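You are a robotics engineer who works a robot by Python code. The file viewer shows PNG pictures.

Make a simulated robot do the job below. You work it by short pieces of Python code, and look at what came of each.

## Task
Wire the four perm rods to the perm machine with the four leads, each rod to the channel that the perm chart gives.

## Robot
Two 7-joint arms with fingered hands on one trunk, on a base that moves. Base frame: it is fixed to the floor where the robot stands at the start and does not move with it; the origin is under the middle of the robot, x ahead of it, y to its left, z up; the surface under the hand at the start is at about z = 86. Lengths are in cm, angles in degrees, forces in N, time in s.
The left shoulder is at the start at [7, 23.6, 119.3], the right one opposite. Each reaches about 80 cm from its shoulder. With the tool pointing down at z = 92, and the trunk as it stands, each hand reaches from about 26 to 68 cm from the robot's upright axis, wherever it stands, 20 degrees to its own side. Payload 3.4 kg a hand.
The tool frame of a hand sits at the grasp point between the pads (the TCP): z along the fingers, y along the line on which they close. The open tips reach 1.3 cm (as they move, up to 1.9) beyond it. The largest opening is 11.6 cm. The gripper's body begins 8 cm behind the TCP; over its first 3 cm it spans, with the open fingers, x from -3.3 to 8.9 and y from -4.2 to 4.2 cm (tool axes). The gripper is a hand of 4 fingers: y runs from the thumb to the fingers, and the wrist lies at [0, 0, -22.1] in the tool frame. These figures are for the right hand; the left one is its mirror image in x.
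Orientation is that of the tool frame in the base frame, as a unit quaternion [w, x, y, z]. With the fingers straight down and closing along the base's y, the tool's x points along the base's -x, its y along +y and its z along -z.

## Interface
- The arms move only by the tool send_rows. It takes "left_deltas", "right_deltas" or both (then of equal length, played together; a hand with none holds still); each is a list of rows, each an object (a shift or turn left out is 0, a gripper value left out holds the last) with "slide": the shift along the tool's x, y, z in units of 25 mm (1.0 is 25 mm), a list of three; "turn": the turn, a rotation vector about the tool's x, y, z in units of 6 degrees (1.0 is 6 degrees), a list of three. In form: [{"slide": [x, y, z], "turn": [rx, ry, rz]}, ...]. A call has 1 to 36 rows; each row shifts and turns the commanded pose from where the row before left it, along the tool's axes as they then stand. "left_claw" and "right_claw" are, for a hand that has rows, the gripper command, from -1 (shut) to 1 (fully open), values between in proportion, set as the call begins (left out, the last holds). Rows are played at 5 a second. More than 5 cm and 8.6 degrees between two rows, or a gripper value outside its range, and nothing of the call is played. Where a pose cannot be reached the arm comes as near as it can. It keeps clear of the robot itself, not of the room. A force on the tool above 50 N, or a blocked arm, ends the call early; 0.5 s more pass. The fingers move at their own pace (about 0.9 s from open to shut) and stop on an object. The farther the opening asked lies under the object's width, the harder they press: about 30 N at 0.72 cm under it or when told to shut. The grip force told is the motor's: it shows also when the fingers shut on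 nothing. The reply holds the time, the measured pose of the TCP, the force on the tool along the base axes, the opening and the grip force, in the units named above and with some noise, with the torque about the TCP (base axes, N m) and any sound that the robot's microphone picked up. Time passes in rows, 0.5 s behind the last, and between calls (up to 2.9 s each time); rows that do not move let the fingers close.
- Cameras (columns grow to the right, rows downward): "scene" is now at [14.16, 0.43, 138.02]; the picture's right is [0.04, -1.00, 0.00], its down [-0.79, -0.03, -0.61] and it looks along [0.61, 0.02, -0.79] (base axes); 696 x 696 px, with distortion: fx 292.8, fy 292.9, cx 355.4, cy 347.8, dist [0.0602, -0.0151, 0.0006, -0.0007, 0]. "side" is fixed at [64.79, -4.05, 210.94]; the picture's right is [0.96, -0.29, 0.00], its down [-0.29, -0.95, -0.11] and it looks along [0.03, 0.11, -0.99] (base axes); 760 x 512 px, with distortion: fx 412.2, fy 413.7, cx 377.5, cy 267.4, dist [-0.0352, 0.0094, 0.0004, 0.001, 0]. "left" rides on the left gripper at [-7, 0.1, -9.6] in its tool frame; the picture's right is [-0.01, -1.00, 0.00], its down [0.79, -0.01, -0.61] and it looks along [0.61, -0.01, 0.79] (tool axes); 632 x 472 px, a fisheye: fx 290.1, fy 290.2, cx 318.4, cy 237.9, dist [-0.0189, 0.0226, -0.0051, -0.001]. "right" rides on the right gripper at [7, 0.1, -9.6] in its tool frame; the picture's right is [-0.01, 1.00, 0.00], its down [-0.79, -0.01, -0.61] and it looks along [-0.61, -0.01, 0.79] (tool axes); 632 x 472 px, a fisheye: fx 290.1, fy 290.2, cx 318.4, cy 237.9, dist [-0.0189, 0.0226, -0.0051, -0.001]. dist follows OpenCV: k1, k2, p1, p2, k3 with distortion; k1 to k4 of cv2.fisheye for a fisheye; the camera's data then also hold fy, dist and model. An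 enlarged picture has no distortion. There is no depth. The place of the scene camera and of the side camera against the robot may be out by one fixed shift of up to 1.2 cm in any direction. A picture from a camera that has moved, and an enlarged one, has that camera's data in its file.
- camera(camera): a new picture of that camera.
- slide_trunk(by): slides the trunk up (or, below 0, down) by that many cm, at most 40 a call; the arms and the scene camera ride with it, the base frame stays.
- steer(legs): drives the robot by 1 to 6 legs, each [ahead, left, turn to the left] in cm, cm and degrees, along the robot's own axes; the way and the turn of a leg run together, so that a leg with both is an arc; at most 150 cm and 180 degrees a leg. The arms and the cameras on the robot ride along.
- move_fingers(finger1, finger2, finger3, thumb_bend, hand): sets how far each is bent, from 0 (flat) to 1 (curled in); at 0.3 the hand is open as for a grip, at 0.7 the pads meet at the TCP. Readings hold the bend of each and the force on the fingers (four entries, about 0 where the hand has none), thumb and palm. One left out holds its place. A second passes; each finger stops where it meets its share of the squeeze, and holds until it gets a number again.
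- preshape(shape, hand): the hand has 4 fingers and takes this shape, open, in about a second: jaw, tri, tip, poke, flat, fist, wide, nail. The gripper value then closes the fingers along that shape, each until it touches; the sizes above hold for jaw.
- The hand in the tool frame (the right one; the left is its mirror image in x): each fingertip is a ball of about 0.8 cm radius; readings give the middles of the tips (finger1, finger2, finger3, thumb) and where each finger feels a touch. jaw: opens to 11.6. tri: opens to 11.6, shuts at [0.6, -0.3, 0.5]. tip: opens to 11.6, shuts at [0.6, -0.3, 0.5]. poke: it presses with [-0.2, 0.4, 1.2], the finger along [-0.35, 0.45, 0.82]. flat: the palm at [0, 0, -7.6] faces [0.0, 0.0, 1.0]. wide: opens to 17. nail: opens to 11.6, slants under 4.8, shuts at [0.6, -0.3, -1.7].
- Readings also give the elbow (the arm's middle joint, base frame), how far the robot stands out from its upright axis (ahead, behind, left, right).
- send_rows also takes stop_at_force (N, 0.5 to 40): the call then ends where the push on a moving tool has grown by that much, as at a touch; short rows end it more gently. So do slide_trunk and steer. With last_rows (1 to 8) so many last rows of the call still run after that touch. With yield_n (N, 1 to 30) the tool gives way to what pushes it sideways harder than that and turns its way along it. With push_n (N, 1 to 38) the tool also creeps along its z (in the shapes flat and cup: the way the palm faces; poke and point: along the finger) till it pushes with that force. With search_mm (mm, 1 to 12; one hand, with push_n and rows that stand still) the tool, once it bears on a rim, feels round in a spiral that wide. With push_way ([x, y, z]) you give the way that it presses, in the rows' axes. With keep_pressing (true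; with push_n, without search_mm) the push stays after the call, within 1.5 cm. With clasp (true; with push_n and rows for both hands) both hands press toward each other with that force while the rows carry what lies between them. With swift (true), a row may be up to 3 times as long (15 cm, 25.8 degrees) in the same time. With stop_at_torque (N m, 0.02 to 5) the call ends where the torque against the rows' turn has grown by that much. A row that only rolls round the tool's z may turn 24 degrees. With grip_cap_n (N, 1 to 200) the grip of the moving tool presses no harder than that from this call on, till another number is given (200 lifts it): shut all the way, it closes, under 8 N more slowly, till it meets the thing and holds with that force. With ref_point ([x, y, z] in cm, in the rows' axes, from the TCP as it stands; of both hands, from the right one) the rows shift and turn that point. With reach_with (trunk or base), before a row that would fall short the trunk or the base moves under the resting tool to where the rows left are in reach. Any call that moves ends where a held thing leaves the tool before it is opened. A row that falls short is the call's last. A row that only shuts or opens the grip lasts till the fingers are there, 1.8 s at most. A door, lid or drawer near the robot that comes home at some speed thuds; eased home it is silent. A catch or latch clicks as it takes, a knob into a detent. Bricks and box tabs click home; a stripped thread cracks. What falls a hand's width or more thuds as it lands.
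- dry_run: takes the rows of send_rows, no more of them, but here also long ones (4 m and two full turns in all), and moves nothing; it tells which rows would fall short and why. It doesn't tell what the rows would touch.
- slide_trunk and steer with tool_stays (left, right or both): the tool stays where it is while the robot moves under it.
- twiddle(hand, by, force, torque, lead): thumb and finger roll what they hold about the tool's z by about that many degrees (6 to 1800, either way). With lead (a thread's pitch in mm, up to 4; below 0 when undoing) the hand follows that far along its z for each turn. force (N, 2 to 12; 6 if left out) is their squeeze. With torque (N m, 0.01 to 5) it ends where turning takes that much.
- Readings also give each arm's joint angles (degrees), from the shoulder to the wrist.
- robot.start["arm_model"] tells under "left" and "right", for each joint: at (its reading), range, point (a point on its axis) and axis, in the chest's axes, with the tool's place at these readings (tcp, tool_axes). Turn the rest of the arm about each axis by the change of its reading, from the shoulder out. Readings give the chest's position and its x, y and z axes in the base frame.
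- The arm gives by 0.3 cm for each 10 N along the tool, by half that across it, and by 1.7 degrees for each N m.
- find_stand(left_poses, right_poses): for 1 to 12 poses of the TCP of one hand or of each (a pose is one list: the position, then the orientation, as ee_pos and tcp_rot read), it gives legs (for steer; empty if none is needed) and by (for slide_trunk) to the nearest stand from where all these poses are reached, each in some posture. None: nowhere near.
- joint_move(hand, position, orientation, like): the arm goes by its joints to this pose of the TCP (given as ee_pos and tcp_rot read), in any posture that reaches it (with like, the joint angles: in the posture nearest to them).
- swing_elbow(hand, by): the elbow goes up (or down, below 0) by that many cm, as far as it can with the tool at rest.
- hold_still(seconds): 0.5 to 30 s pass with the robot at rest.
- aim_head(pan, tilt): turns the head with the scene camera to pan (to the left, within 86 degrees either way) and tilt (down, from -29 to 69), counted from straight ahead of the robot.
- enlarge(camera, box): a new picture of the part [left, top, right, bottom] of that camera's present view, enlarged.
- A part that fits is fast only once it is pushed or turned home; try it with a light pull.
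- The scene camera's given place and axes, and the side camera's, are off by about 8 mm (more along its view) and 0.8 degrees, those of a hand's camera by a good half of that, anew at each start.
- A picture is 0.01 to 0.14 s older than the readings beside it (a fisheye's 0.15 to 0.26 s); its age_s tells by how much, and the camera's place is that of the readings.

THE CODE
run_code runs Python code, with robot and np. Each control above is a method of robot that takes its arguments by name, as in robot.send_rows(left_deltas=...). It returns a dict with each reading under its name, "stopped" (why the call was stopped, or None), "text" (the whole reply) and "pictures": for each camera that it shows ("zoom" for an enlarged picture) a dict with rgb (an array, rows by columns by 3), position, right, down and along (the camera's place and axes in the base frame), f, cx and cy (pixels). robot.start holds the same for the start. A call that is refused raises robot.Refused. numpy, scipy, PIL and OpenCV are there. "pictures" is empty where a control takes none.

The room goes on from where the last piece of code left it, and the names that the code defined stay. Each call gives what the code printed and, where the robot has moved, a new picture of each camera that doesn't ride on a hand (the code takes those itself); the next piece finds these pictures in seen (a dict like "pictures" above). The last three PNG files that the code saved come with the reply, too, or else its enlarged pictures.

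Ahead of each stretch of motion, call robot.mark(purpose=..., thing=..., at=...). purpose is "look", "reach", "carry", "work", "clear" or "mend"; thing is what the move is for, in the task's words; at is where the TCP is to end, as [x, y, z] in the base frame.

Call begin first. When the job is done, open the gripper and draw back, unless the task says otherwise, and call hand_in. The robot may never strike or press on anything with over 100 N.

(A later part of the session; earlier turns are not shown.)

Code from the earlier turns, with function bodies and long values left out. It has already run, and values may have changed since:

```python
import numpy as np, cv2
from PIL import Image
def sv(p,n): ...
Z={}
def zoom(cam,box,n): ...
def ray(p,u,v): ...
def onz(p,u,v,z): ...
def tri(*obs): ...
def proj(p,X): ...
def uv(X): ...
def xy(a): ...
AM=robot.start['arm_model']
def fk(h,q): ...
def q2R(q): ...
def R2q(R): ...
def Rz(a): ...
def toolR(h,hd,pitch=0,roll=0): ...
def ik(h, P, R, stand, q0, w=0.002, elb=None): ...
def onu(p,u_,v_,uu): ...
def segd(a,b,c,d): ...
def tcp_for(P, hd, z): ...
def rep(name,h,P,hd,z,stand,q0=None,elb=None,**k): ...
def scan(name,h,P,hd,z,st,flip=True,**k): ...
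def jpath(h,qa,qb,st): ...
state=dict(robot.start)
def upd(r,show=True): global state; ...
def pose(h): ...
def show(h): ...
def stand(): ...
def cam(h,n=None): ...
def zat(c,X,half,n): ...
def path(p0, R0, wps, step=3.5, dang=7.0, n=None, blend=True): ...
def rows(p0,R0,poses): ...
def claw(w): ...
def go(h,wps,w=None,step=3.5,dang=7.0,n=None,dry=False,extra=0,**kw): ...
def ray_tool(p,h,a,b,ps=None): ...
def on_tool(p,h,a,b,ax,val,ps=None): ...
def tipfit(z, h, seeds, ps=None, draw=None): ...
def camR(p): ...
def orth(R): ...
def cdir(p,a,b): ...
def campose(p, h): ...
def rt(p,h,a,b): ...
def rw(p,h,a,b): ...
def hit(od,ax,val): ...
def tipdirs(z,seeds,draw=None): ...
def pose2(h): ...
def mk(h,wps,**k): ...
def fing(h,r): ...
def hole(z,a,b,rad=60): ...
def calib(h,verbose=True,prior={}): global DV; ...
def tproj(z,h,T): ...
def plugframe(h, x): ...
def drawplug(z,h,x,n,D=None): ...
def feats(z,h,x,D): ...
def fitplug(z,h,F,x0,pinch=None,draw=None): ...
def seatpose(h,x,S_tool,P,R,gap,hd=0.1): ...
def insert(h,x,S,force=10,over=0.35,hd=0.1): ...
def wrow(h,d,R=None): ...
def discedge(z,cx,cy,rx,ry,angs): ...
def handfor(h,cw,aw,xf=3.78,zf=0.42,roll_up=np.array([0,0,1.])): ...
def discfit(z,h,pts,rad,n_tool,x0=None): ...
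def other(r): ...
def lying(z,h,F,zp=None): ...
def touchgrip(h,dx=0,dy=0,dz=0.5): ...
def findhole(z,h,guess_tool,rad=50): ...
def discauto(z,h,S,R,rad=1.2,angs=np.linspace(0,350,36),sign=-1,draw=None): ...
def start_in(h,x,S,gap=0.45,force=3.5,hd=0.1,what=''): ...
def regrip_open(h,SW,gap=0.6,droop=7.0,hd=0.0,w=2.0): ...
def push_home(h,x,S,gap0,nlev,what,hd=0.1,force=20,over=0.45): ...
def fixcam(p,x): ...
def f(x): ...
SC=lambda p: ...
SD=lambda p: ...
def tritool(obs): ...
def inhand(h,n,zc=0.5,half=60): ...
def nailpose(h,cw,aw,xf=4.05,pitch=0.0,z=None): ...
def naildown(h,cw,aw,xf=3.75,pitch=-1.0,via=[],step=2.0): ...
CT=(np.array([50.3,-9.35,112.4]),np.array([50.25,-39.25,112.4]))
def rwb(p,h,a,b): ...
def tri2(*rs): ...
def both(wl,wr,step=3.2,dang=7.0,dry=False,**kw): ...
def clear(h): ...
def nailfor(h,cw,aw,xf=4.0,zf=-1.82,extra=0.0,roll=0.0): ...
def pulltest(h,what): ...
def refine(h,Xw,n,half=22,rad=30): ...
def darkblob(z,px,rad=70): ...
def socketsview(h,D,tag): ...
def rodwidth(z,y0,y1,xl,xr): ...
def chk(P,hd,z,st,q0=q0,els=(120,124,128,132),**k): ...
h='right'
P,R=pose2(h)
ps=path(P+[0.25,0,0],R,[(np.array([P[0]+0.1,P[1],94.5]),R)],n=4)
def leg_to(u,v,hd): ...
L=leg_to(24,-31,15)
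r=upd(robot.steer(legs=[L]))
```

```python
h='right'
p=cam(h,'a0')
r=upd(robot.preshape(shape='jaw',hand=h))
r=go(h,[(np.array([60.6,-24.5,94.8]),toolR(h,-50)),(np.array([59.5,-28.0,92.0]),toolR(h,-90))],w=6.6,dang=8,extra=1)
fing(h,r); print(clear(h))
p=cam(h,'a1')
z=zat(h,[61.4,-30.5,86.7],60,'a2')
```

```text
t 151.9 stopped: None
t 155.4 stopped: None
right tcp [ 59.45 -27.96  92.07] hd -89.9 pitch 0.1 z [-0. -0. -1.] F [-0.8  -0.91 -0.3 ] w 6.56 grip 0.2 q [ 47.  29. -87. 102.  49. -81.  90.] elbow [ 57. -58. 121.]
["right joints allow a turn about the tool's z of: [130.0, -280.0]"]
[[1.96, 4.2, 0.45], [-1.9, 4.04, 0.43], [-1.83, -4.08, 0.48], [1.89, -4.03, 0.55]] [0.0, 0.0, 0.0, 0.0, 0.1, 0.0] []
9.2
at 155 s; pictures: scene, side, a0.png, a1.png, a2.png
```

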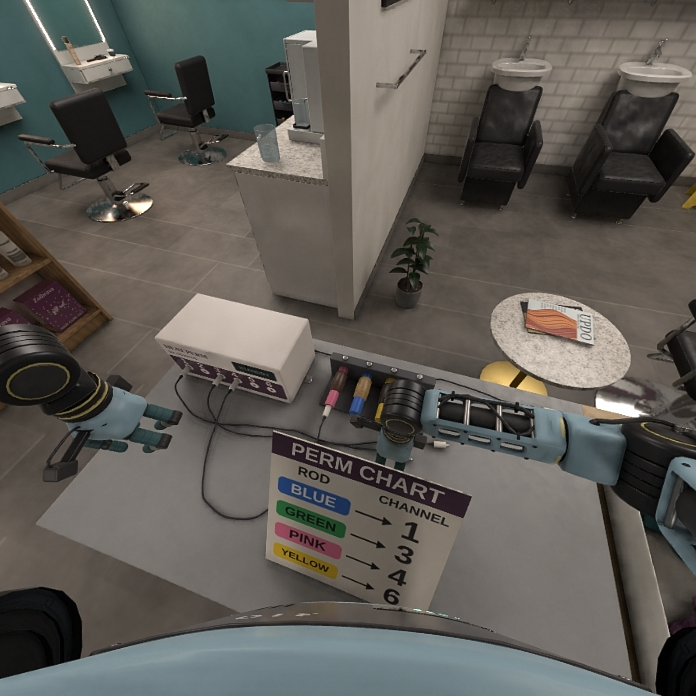

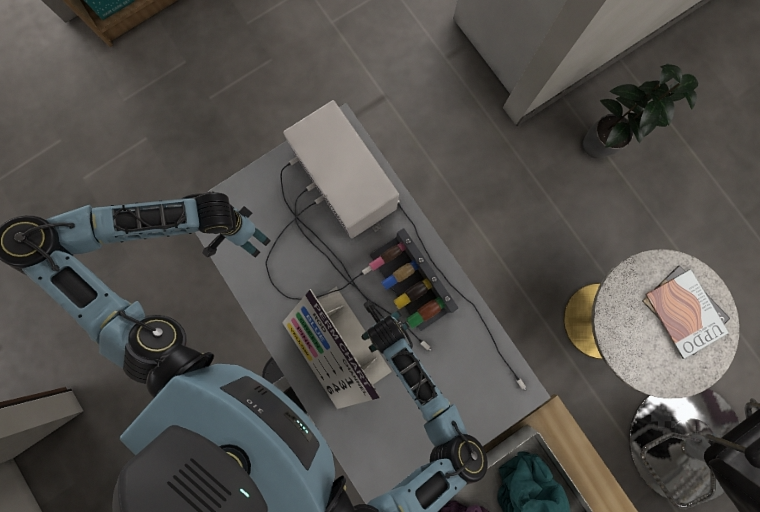

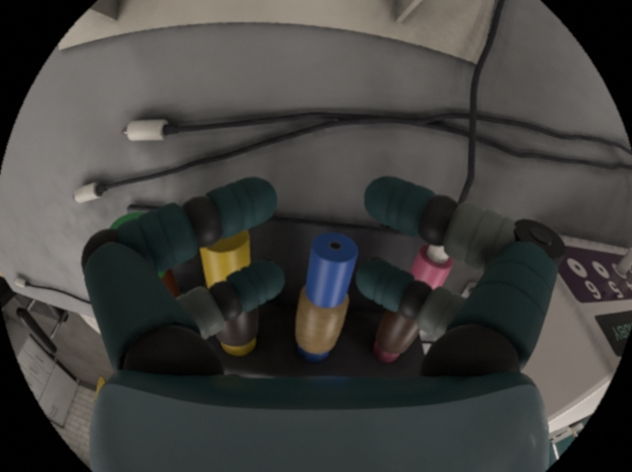

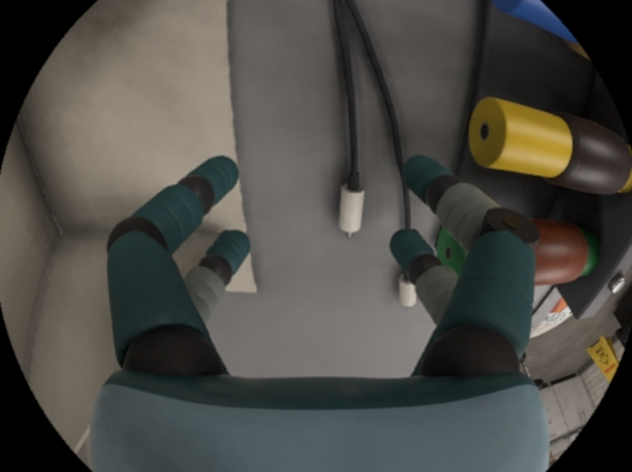

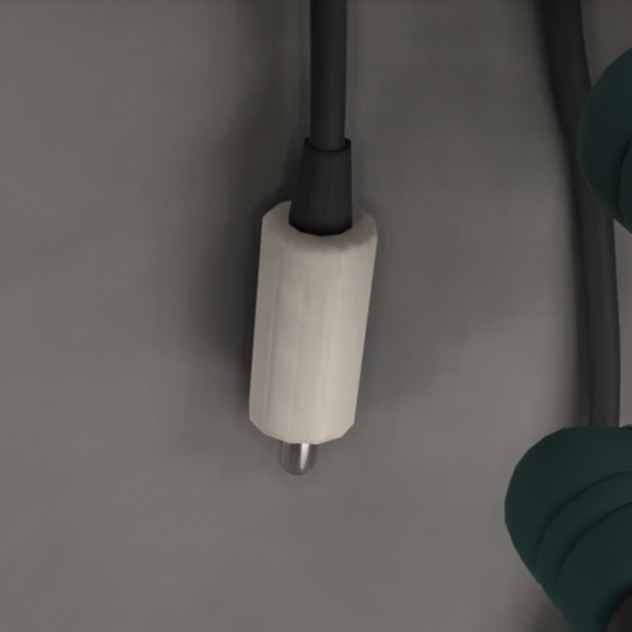

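```python
h='right'
cw,aw=lying(Z['a2'],h,dict(fl=249,fr=355,fb=443,bl=261,br=378,pb=476,px=297))
p=dict(Z['a1']); p['ps']=pose2(h)
for n,(a,b,zz) in dict(B0=(352,10,86.2),B1=(378,70,86.2),B2=(393,120,86.2),B3=(404,180,86.2),B4=(408,225,86.2),Brear=(407,280,86.7),Bfront=(408,305,86.7),A0=(338,10,86.2),A1=(348,80,86.2),A2=(353,150,86.3),base0=(228,10,86.3),base1=(232,100,86.3),base2=(248,240,86.3),base3=(256,292,86.3),rack0=(489,20,86.8),rack1=(462,165,86.8)).items():
    print(n,hit(rw(p,h,a,b),2,zz))
print('yellow',hit(rw(p,h,485,131),2,91.47),'green',hit(rw(p,h,447,254),2,91.47))
q0=np.array(state['right_joint angles'])
chk((58.0,-30.1),-90,85.2,stand(),q0=q0,els=(115,118,121,124))
```

```text
front [ 61.41 -32.19 -90.87] res [-0.9  0.6  1.3 -0.4  0.5 -1.4  0.2]
B0 [ 61.09 -19.33  86.2 ]
B1 [ 62.52 -22.54  86.2 ]
B2 [ 63.55 -25.32  86.2 ]
B3 [ 64.67 -29.08  86.2 ]
B4 [ 65.5  -32.46  86.2 ]
Brear [ 66.27 -37.33  86.7 ]
Bfront [ 67.05 -40.46  86.7 ]
A0 [ 60.4  -19.36  86.2 ]
A1 [ 60.96 -23.18  86.2 ]
A2 [ 61.36 -27.19  86.3 ]
base0 [ 54.88 -19.    86.3 ]
base1 [ 54.74 -24.05  86.3 ]
base2 [ 54.48 -33.64  86.3 ]
base3 [ 54.25 -39.03  86.3 ]
rack0 [ 68.4  -18.69  86.8 ]
rack1 [ 68.1  -27.56  86.8 ]
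yellow [ 66.17 -24.06  91.47] green [ 65.96 -30.57  91.47]
   115: 5.3[27, 23, -73, 92, 34, -80, 80] 118: 6.6[39, 25, -88, 92, 43, -73, 88] 121: 7.7[50, 25, -101, 92, 50, -67, 95] 124: 8.3[60, 22, -113, 92, 57, -60, 100]
at 155 s; pictures: none, as the robot has not moved
```

```python
p=Z['a1']
for n,(a,b) in dict(far_out=(538,232),far_c=(511,226),near_out=(108,245),near_c=(137,236)).items():
    print(n,hit(rt(p,h,a,b),0,1.9))
z=zoom('right',[400,130,580,310],'a3')
```

```text
far_out [ 1.9   7.45 -3.51]
far_c [ 1.9   6.37 -3.18]
near_out [ 1.9  -6.7  -4.09]
near_c [ 1.9  -5.72 -3.63]
at 155 s; pictures: a3.png
```

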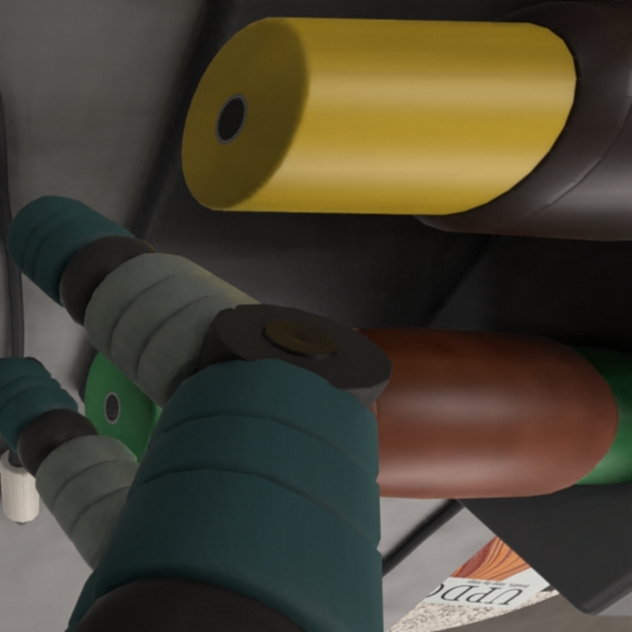

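```python
h='right'
robot.mark(purpose='reach',thing='lead A free plug (for the blue rod)',at=xy([58.6,-28.5,87.65]).tolist())
r=upd(robot.swing_elbow(hand=h,by=5)); show(h); print(clear(h))
Rr=toolR(h,-90,roll=-2.5)
r=go(h,[(np.array([58.6,-28.5,90.0]),Rr),(np.array([58.6,-28.5,87.7]),Rr)],w=7.4,step=1.3,stop_at_force=4)
fing(h,r); print(clear(h),pose2(h)[0])
p=cam(h,'a4')
```

```text
t 156.5 stopped: None
right tcp [ 59.37 -28.12  92.12] hd -89.8 pitch 0.1 z [ 0. -0. -1.] F [-0.24  0.6   0.9 ] w 6.57 grip 0.1 q [  64.   28. -105.  102.   59.  -70.   98.] elbow [ 61. -56. 126.]
9.2
t 158.8 stopped: None
right tcp [ 58.66 -28.36  87.85] hd -90.2 pitch 0.0 z [-0.04 -0.   -1.  ] F [-0.02  0.95 -0.1 ] w 7.36 grip 0.1 q [  60.   26. -107.   95.   59.  -65.   96.] elbow [ 60. -56. 124.]
["right joints allow a turn about the tool's z of: [130.0, -280.0]"]
[[1.85, 4.49, 0.58], [-1.89, 4.37, 0.58], [-1.87, -4.36, 0.48], [1.82, -4.46, 0.53]] [0.0, 0.1, 0.0, 0.1, 0.0, 0.1] []
9.3 [ 58.65 -28.43  87.79]
at 159 s; pictures: scene, side, a4.png
```

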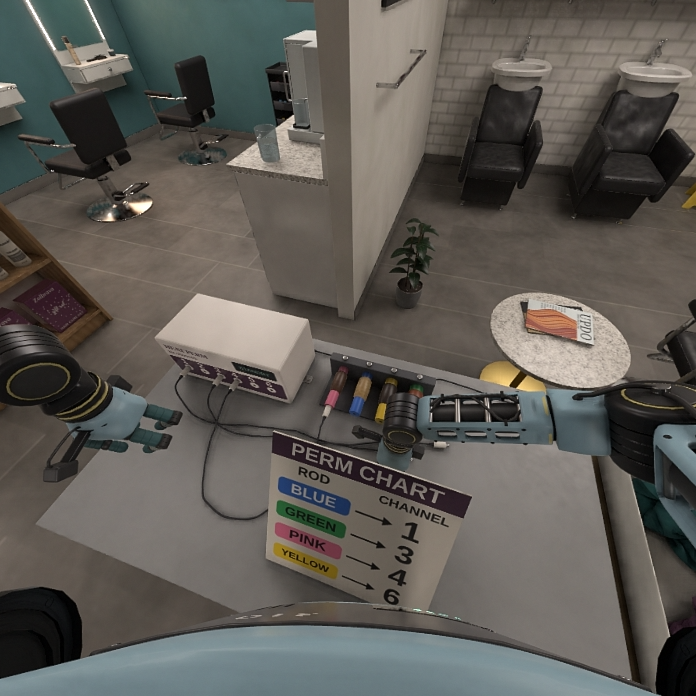

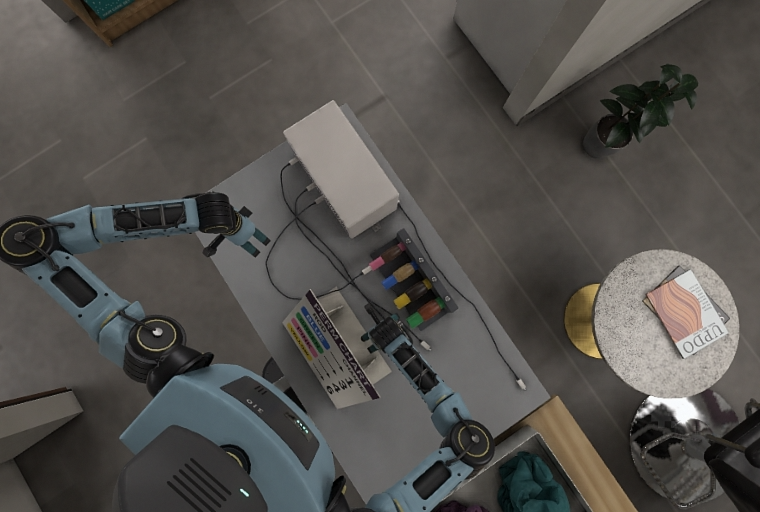

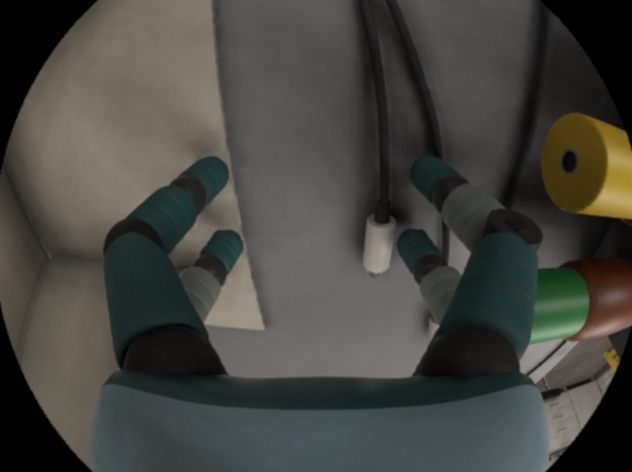

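```python
h='right'
robot.mark(purpose='work',thing='lead A free plug (draw it clear of the green rod)',at=xy([58.0,-28.4,87.55]).tolist())
r=upd(robot.send_rows(right_deltas=[wrow(h,[0,0,-0.1]),wrow(h,[-0.2,0,-0.1]),wrow(h,[-0.25,0,-0.05]),wrow(h,[-0.25,0,0]),{},{}],right_claw=claw(0.9),grip_cap_n=5)); show(h); fing(h,r); other(r); print(clear(h),pose2(h)[0])
p=cam(h,'a5'); z=inhand(h,'a6',zc=0.8,half=70)
```

```text
t 162.2 stopped: None
right tcp [ 57.89 -28.3   87.52] hd -90.2 pitch 0.0 z [-0.04 -0.   -1.  ] F [ 0.32 -0.31  0.8 ] w 0.95 grip 0.1 q [  59.   25. -107.   96.   58.  -65.   97.] elbow [ 60. -56. 124.]
[[1.83, 1.08, 0.53], [-1.92, 1.28, 0.54], [-1.86, -1.4, 0.51], [1.94, -1.27, 0.53]] [0.0, 1.2, 1.1, 0.0, 0.1, 0.0] ['right_touch: [-, [-1.85, 0.75, 0.6], [-1.96, -0.67, 0.6], -]']
[]
8.7 [ 57.95 -28.33  87.43]
at 162 s; pictures: scene, side, a5.png, a6.png
```

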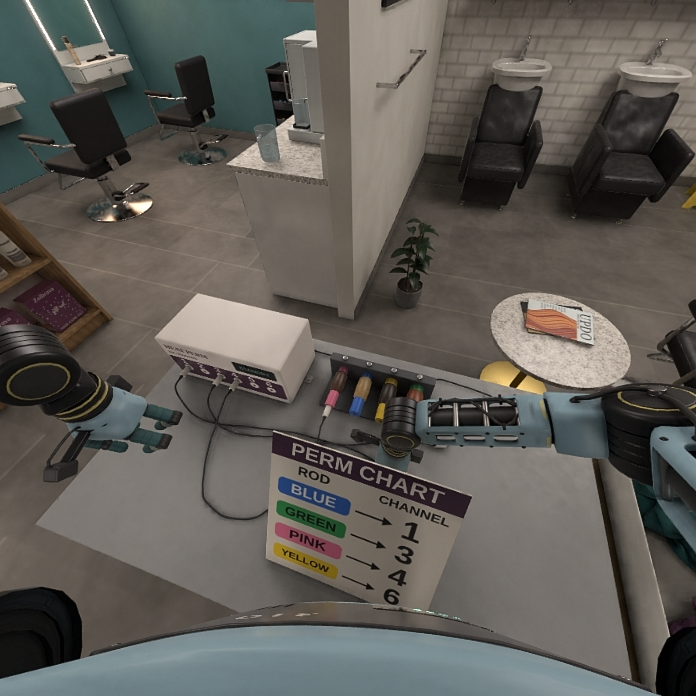

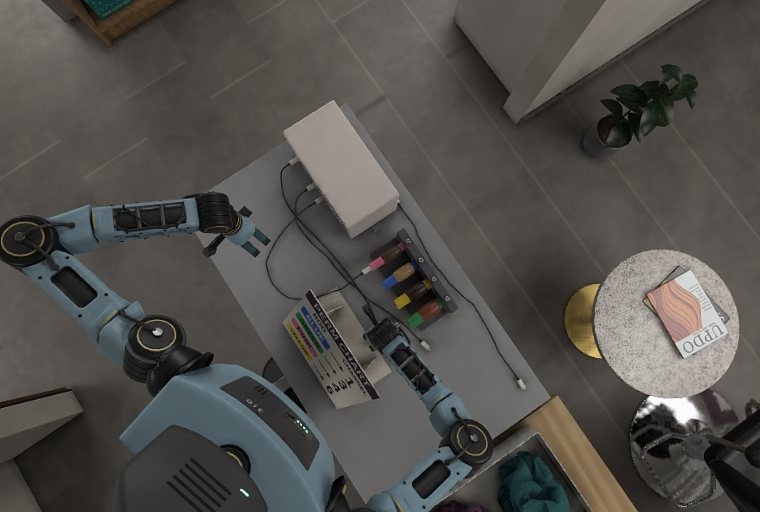

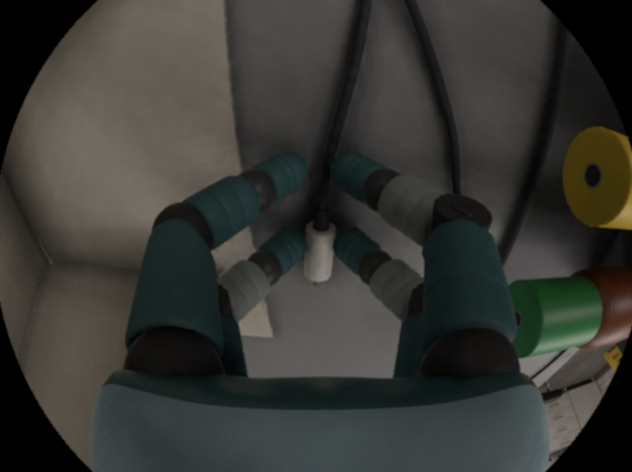

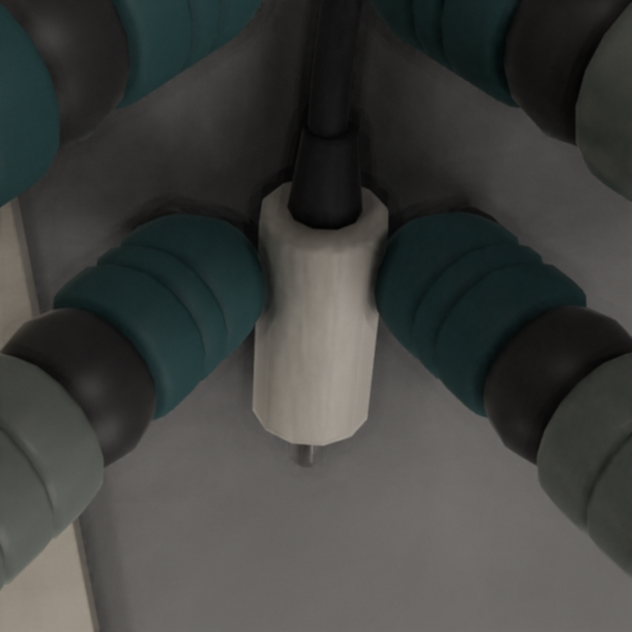

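```python
h='right'
robot.mark(purpose='reach',thing='lead A free plug (for the blue rod)',at=xy([57.9,-28.3,87.2]).tolist())
r=upd(robot.send_rows(right_deltas=[wrow(h,[0,0,-0.12])]*3,stop_at_force=4)); show(h); fing(h,r); other(r); print(pose2(h)[0])
```

```text
t 163.5 stopped: stopped in row 3 (right hand): the force on the tool changed by as much as was asked; the commanded pose now lies on the row's line, as far along as the tool got
right tcp [ 57.9  -28.32  87.47] hd -90.2 pitch 0.2 z [-0.04 -0.   -1.  ] F [-1.07  0.95  1.3 ] w 0.99 grip 0.1 q [  59.   25. -107.   95.   58.  -65.   97.] elbow [ 60. -55. 124.]
[[1.83, 1.08, 0.53], [-1.92, 1.28, 0.54], [-1.91, -1.3, 0.49], [1.94, -1.27, 0.53]] [0.2, 3.2, 2.2, 0.0, 0.0, 0.1] ['right_touch: [-, [-1.84, 0.95, 0.82], [-1.89, -0.73, 0.5], -]']
["stopped in row 3 (right hand): the force on the tool changed by as much as was asked; the commanded pose now lies on the row's line, as far along as the tool got"]
[ 57.99 -28.31  87.39]
at 164 s; pictures: scene, side
```

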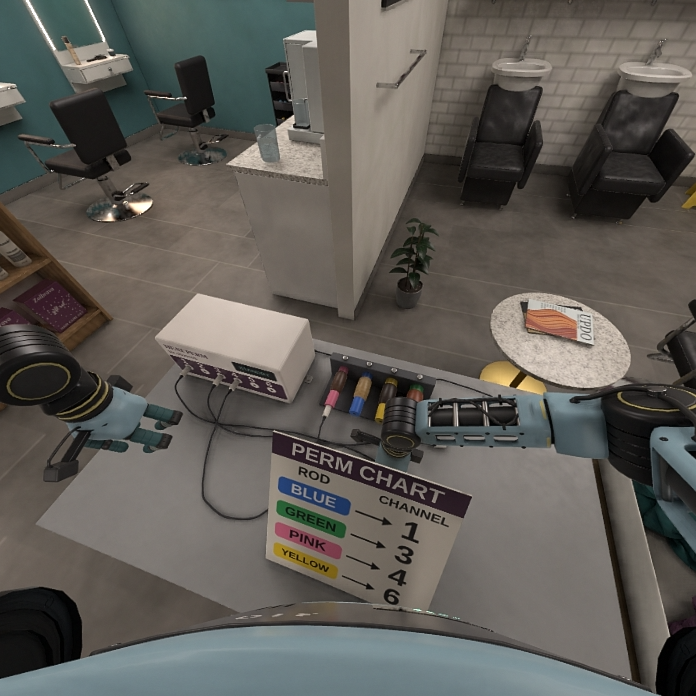

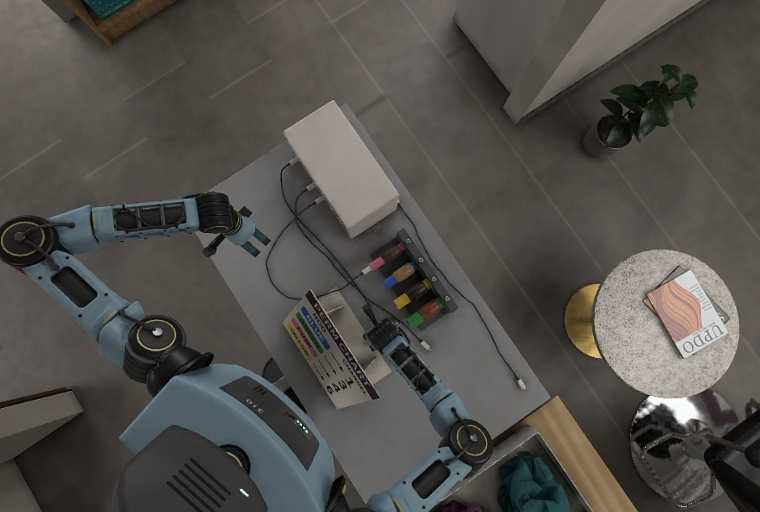

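```python
h='right'
R0=toolR(h,-91,pitch=-1.5)
P,R=pose2(h)
robot.mark(purpose='reach',thing='lead A free plug (for the blue rod)',at=xy([57.7,-28.3,85.2]).tolist())
ps=path(P,R,[(np.array([57.8,-28.3,90.8]),R0)],n=3)
r=upd(robot.send_rows(right_deltas=[wrow(h,[0,0,0.08])]+rows(P,R,ps),right_claw=claw(3.0),grip_cap_n=200)); show(h); other(r)
r=upd(robot.preshape(shape='nail',hand=h)); show(h); fing(h,r)
z=zat(h,[57.95,-30.6,86.7],55,'a7')
```

```text
t 165.5 stopped: None
right tcp [ 57.67 -28.41  90.9 ] hd -91.1 pitch -1.7 z [ 0.    0.03 -1.  ] F [-0.65 -0.43 -0.2 ] w 2.98 grip 0.1 q [  61.   29. -106.  105.   55.  -68.  102.] elbow [ 60. -57. 125.]
[]
t 166.4 stopped: None
right tcp [ 57.67 -28.41  90.88] hd -91.1 pitch -1.9 z [ 0.    0.03 -1.  ] F [-0.52  0.37 -0.2 ] w 11.52 grip 0.0 q [  61.   29. -106.  105.   55.  -68.  102.] elbow [ 60. -57. 125.]
[[1.89, 6.46, 0.54], [-1.9, 6.51, 0.54], [-1.98, -6.43, 0.49], [1.89, -6.49, 0.53]] [0.1, 0.0, 0.1, 0.0, 0.1, 0.0] []
at 166 s; pictures: scene, side, a7.png
```

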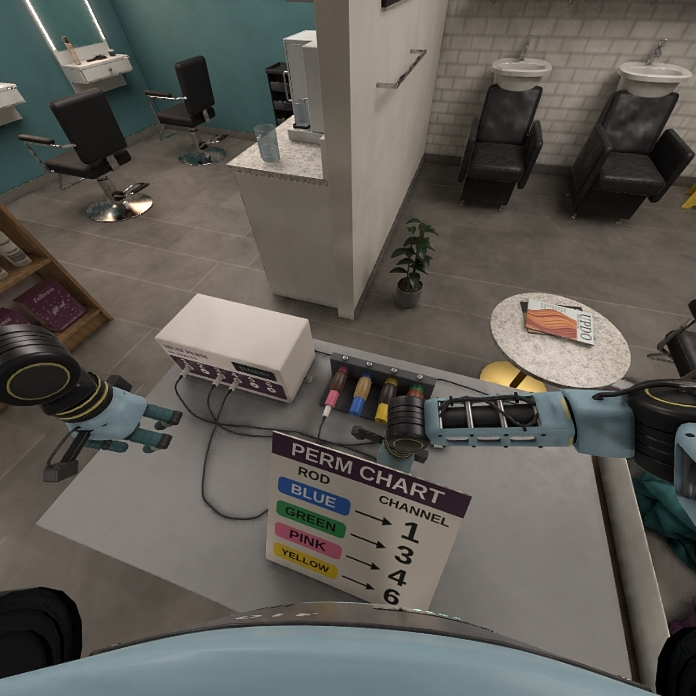

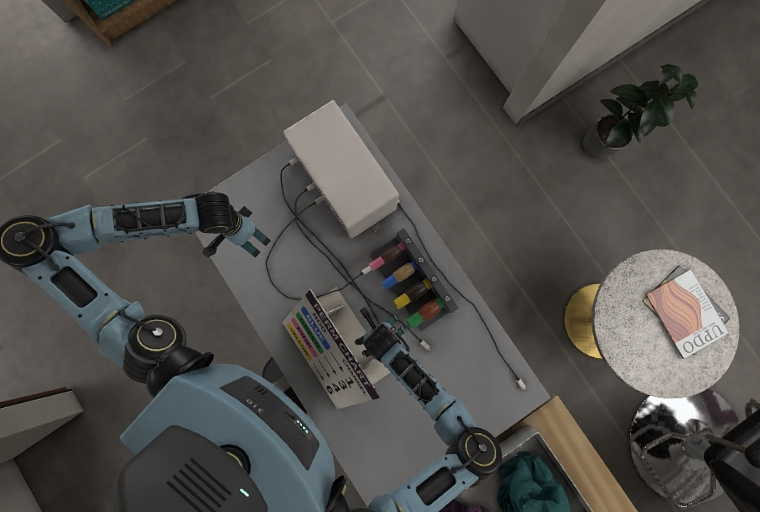

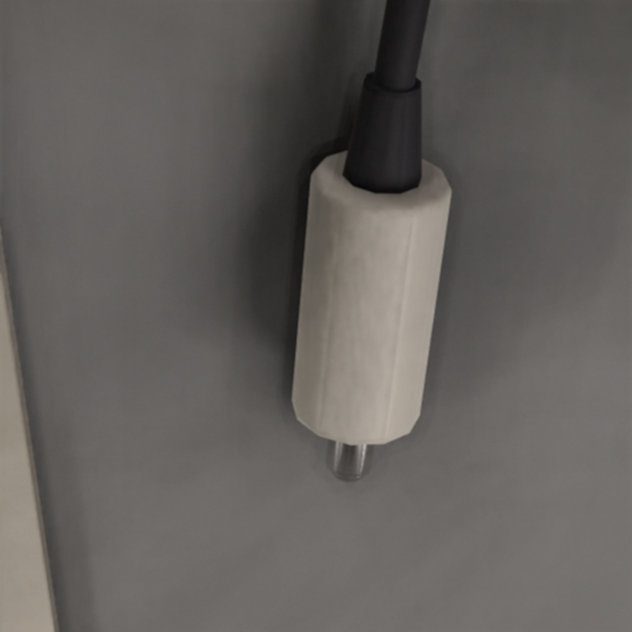

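```python
h='right'
cw,aw=lying(Z['a7'],h,dict(fl=292,fr=421,fb=444,bl=311,br=452,pb=483,px=348))
G,RG=nailpose(h,cw,aw,xf=3.7,pitch=-1.5,z=85.3); print(G)
for x in (1.9,-1.9):
    print('knuckles',G+RG@np.array([x,7.9,-4.5]),G+RG@np.array([x,-7.9,-4.5]))
q0=np.array(state['right_joint angles'])
for u_ in (57.7,58.0):
    q1,e,pts=ik(h,[u_,G[1],85.2],RG,stand(),q0,elb=122); print(u_,e,min(segd(pts[3],pts[5],*CT),segd(pts[1],pts[3],*CT)))
```

```text
front [ 58.3  -32.22 -95.28] res [-0.1 -1.4  1.4  0.5 -0.3 -1.6  1.3]
[ 58.64 -28.5   85.3 ]
knuckles [ 66.67 -27.46  89.85] [ 50.94 -26.    89.85]
knuckles [ 66.32 -31.24  89.75] [ 50.59 -29.79  89.75]
57.7 0.00016491773670345003 7.734663093172375
58.0 0.00017340255399319438 7.940249958370548
at 166 s; pictures: none, as the robot has not moved
```

```python
h='right'
P,R=pose2(h)
r=go(h,[(np.array([57.95,-28.45,90.3]),RG)],w=2.8,n=4); fing(h,r)
p=cam(h,'a8'); z=zoom('right',[440,150,632,342],'a9'); print(pose2(h)[0])
```

```text
t 167.7 stopped: None
right tcp [ 57.99 -28.37  90.3 ] hd -95.2 pitch -1.2 z [ 0.    0.02 -1.  ] F [-0.29  0.4   0.  ] w 3.37 grip 0.0 q [  60.   29. -105.  103.   55.  -68.  105.] elbow [ 60. -57. 124.]
["right joints allow a turn about the tool's z of: [130.0, -290.0]"]
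[[1.91, 2.47, -1.65], [-1.88, 2.59, -1.61], [-1.78, -2.41, -1.6], [1.85, -2.34, -1.66]] [0.0, 0.0, 0.0, 0.0, 0.0, 0.0] []
[ 57.98 -28.43  90.18]
at 168 s; pictures: scene, side, a8.png, a9.png
```

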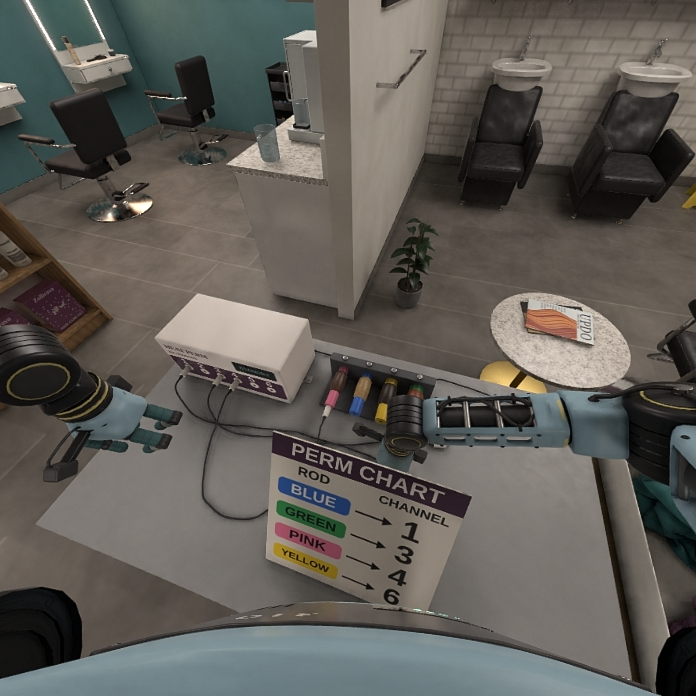

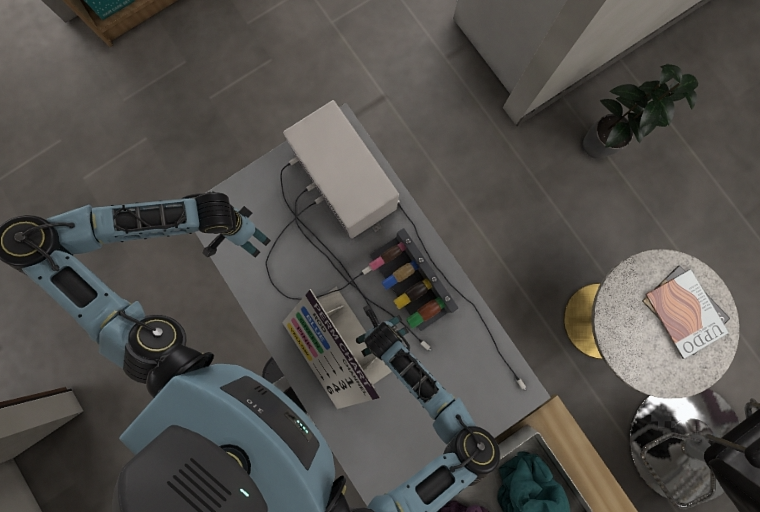

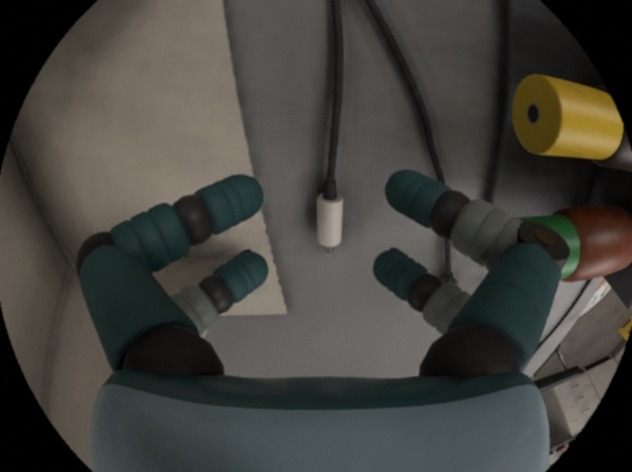

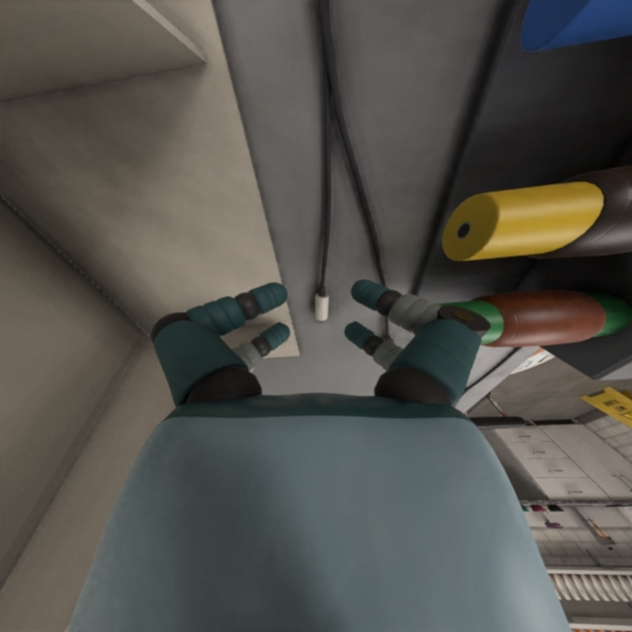

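```python
h='right'
p=cam(h,'a8'); p['ps']=pose2(h)
im=cv2.resize(p['rgb'][150:330,452:632],None,fx=4,fy=4,interpolation=cv2.INTER_CUBIC); im=np.clip(im.astype(float)*1.8,0,255).astype(np.uint8); Image.fromarray(im).save('a9.png')
print(hit(rw(p,h,533,114),2,91.47))
```

```text
[ 66.03 -23.77  91.47]
at 168 s; pictures: a8.png, a9.png
```

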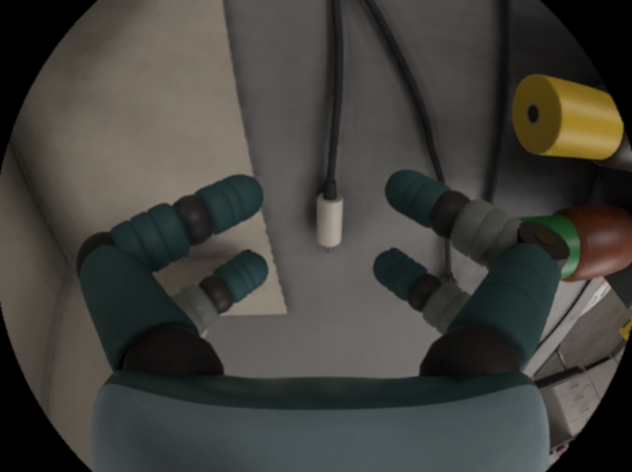

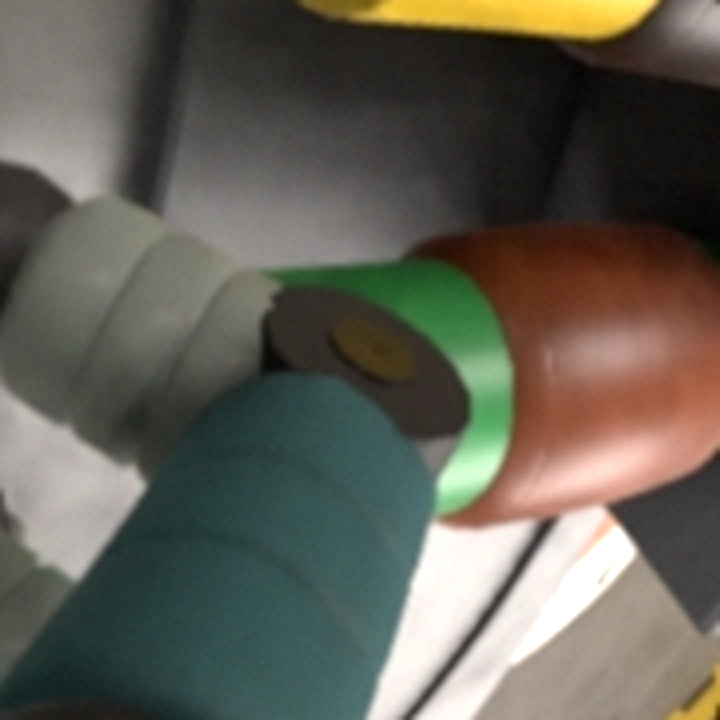

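```python
p=Z['a8']
for x_ in (2.7,2.9,3.1):
    print(x_,[hit(rt(p,h,452+a/4,150+b/4),0,x_).round(2) for a,b in [(372,350),(468,410),(268,310)]])
print([hit(rt(p,h,a,b),0,1.9).round(2) for a,b in [(408,192),(241,196),(77,262)]])
print(state['right_width'],state['right_fingertips'])
```

```text
2.7 [array([ 2.7 ,  6.27, -4.86]), array([ 2.7 ,  6.79, -5.54]), array([ 2.7 ,  5.54, -4.39])]
2.9 [array([ 2.9 ,  5.95, -5.12]), array([ 2.9 ,  6.43, -5.76]), array([ 2.9 ,  5.25, -4.68])]
3.1 [array([ 3.1 ,  5.62, -5.38]), array([ 3.1 ,  6.08, -5.98]), array([ 3.1 ,  4.96, -4.96])]
[array([ 1.9 ,  3.11, -1.15]), array([ 1.9 , -2.69, -1.4 ]), array([ 1.9 , -7.56, -4.95])]
3.37 [[1.91, 2.47, -1.65], [-1.88, 2.59, -1.61], [-1.78, -2.41, -1.6], [1.85, -2.34, -1.66]]
at 168 s; pictures: none, as the robot has not moved
```

```python
h='right'
P,R=pose2(h)
G2=np.array([58.25,-28.5,85.7])
ps=path(P,R,[(G2+[-0.1,0,2.5],RG),(G2,RG)],step=1.0)
rw_=rows(P,R,ps)+[{'slide':[0,0,0.07]}]*5
r=upd(robot.send_rows(right_deltas=rw_,right_claw=claw(2.5),stop_at_force=5)); show(h); fing(h,r); other(r); print(pose2(h)[0],clear(h))
z=inhand(h,'a10',zc=-1.3,half=70)
```

```text
t 171.4 stopped: stopped in row 12 (right hand): the force on the tool changed by as much as was asked; the commanded pose now lies on the row's line, as far along as the tool got
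right tcp [ 58.28 -28.34  85.27] hd -95.1 pitch -1.8 z [ 0.01  0.03 -1.  ] F [-0.71  0.74  1.2 ] w 2.47 grip 0.1 q [  56.   25. -108.   93.   52.  -62.  103.] elbow [ 59. -56. 123.]
[[1.91, 1.99, -1.76], [-1.9, 2.04, -1.7], [-1.93, -2.07, -1.7], [1.91, -2.02, -1.69]] [0.0, 0.3, 0.8, 0.0, 0.1, 0.1] ['right_touch: [-, -, [-2.37, -1.93, -0.83], -]']
["stopped in row 12 (right hand): the force on the tool changed by as much as was asked; the commanded pose now lies on the row's line, as far along as the tool got"]
[ 58.28 -28.4   85.21] 8.1
at 171 s; pictures: scene, side, a10.png
```

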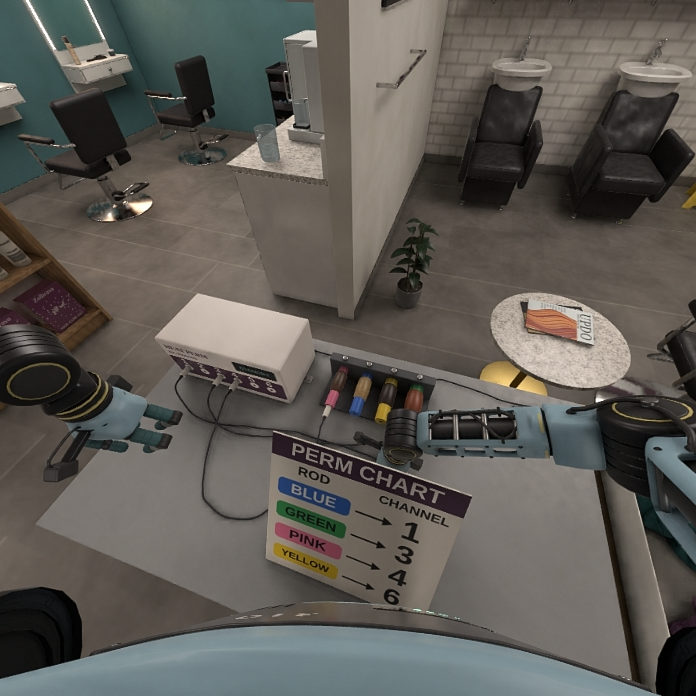

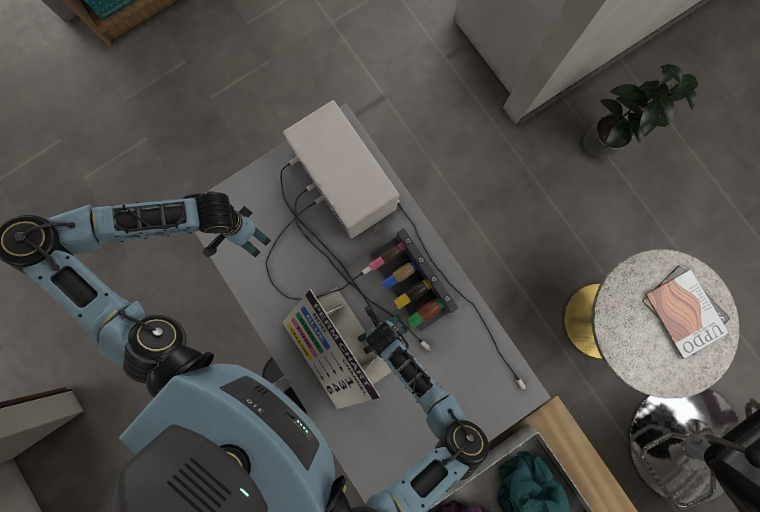

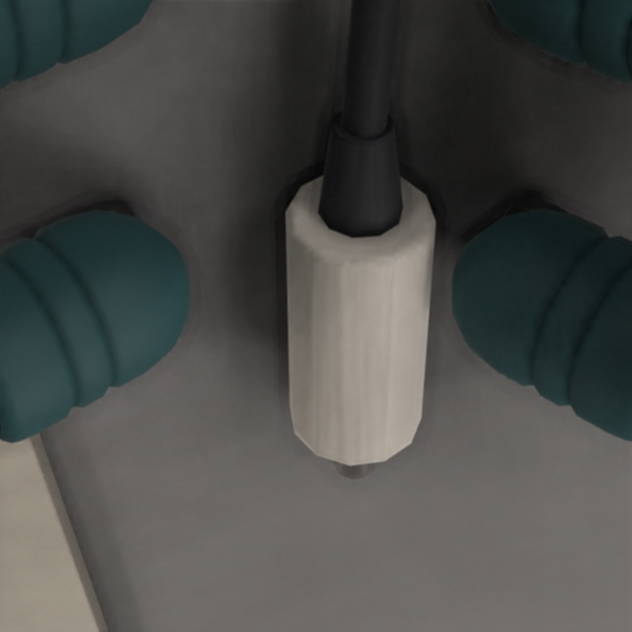

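```python
h='right'
z=Z['a9']
for a,b in [(205,62),(170,31),(138,2)]:
    print('rib',hit(rw(z,h,a,b),1,-15.3))
print('rib foot',hit(rw(z,h,205,62),2,86.3),hit(rw(z,h,2,100),2,86.3))
r=upd(robot.send_rows(right_deltas=[wrow(h,[0.15,0,-0.15]),{},{},{}],right_claw=-1,grip_cap_n=8)); show(h); fing(h,r); other(r)
z=inhand(h,'a11',zc=-1.3,half=70)
zs=zoom('side',[260,270,420,430],'s1')
```

```text
rib [ 53.21 -15.3   85.71]
rib [ 52.74 -15.3   87.51]
rib [ 52.46 -15.3   88.68]
rib foot [ 53.43 -15.58  86.3 ] [ 41.47 -15.62  86.3 ]
t 172.9 stopped: None
right tcp [ 58.39 -28.32  85.23] hd -95.1 pitch -1.8 z [ 0.01  0.03 -1.  ] F [0.03 0.1  3.8 ] w 0.11 grip 7.8 q [  56.   25. -107.   93.   52.  -61.  103.] elbow [ 59. -56. 123.]
[[1.87, 0.93, -1.64], [-1.92, 1.31, -1.7], [-1.94, -1.25, -1.76], [1.83, -0.57, -1.66]] [0.6, 3.0, 2.5, 0.0, 1.9, 0.0] ['right_touch: [[1.47, 0.41, -1.12], [-2.0, 0.83, -1.42], [-1.86, -0.7, -1.56], [1.38, -0.25, -0.85]]']
[]
at 173 s; pictures: scene, side, a11.png, s1.png
```

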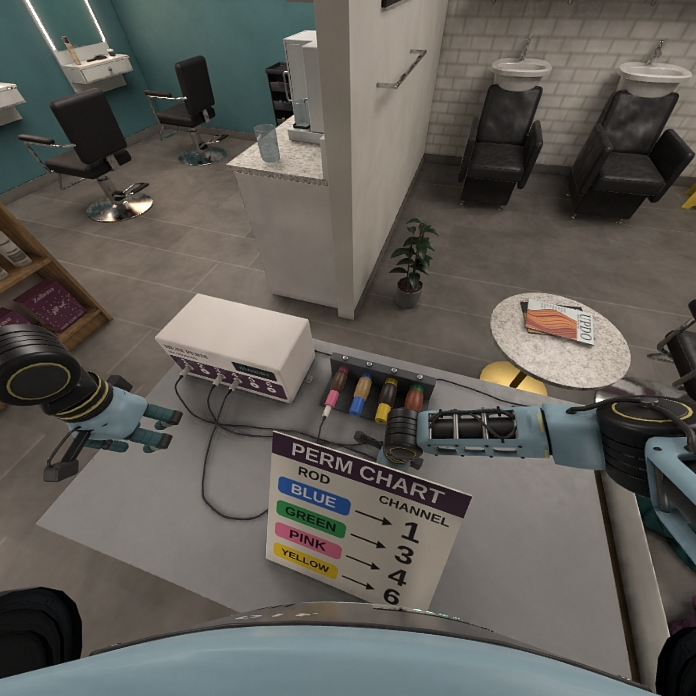

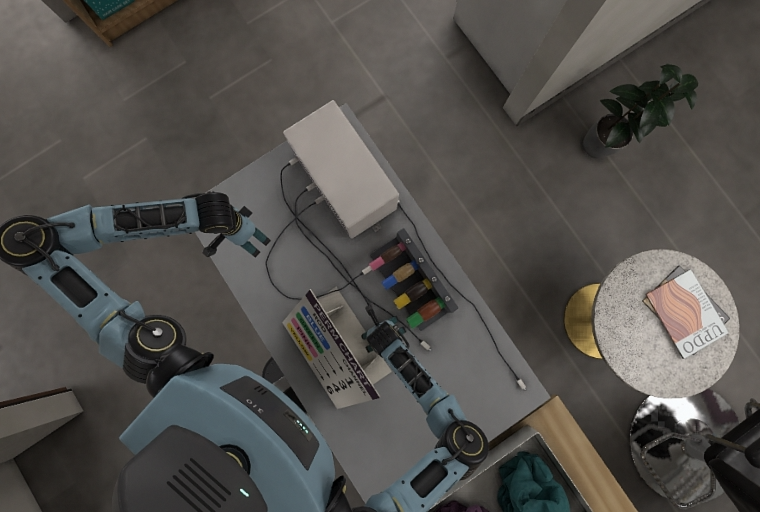

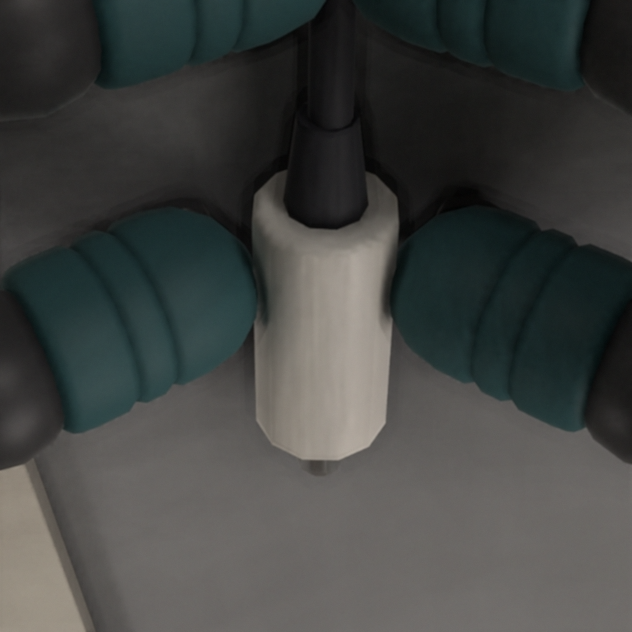

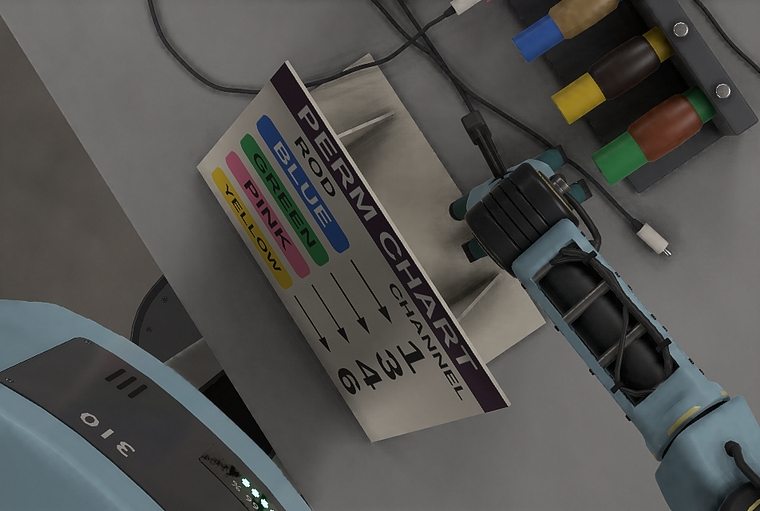

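```python
h='right'
robot.mark(purpose='carry',thing='lead A plug to the blue rod',at=xy([60.4,-17.2,89.9]).tolist())
P,R=pose2(h)
T=lambda hd:toolR(h,hd,pitch=-1.0)
ps=path(P,R,[(P+[-0.05,0,1.8],R)],n=2)
ps+=path(ps[-1][0],R,[(np.array([58.2,-27.6,89.2]),T(-92)),(np.array([58.5,-26.3,90.4]),T(-78)),(np.array([59.6,-22.5,90.4]),T(-35)),(np.array([60.4,-18.8,90.1]),T(-5)),(np.array([60.4,-17.2,89.95]),T(0))],step=2.0,dang=7.5)
rw_=rows(P,R,ps)+[{}]; print(len(rw_))
r=upd(robot.send_rows(right_deltas=rw_)); show(h); fing(h,r); other(r); print(pose2(h)[0],clear(h))
p=cam(h,'a12'); z=inhand(h,'a13',zc=-1.3,half=70)
```

```text
19
t 177.3 stopped: None
right tcp [ 60.56 -17.23  89.76] hd -0.3 pitch -1.0 z [-0.02 -0.   -1.  ] F [-0.15 -0.16  0.  ] w 0.08 grip 7.9 q [  67.    2. -112.   73.   73.  -63.    5.] elbow [ 60. -44. 127.]
[[1.93, 0.83, -1.76], [-1.92, 1.2, -1.84], [-1.88, -1.23, -1.86], [1.91, -0.62, -1.71]] [0.1, 6.3, 6.4, 0.1, 0.0, 0.0] ['right_touch: [-, [-1.94, 0.71, -1.81], [-1.92, -0.7, -1.74], -]']
[]
[ 60.54 -17.3   89.7 ] 10.5
at 177 s; pictures: scene, side, a12.png, a13.png
```

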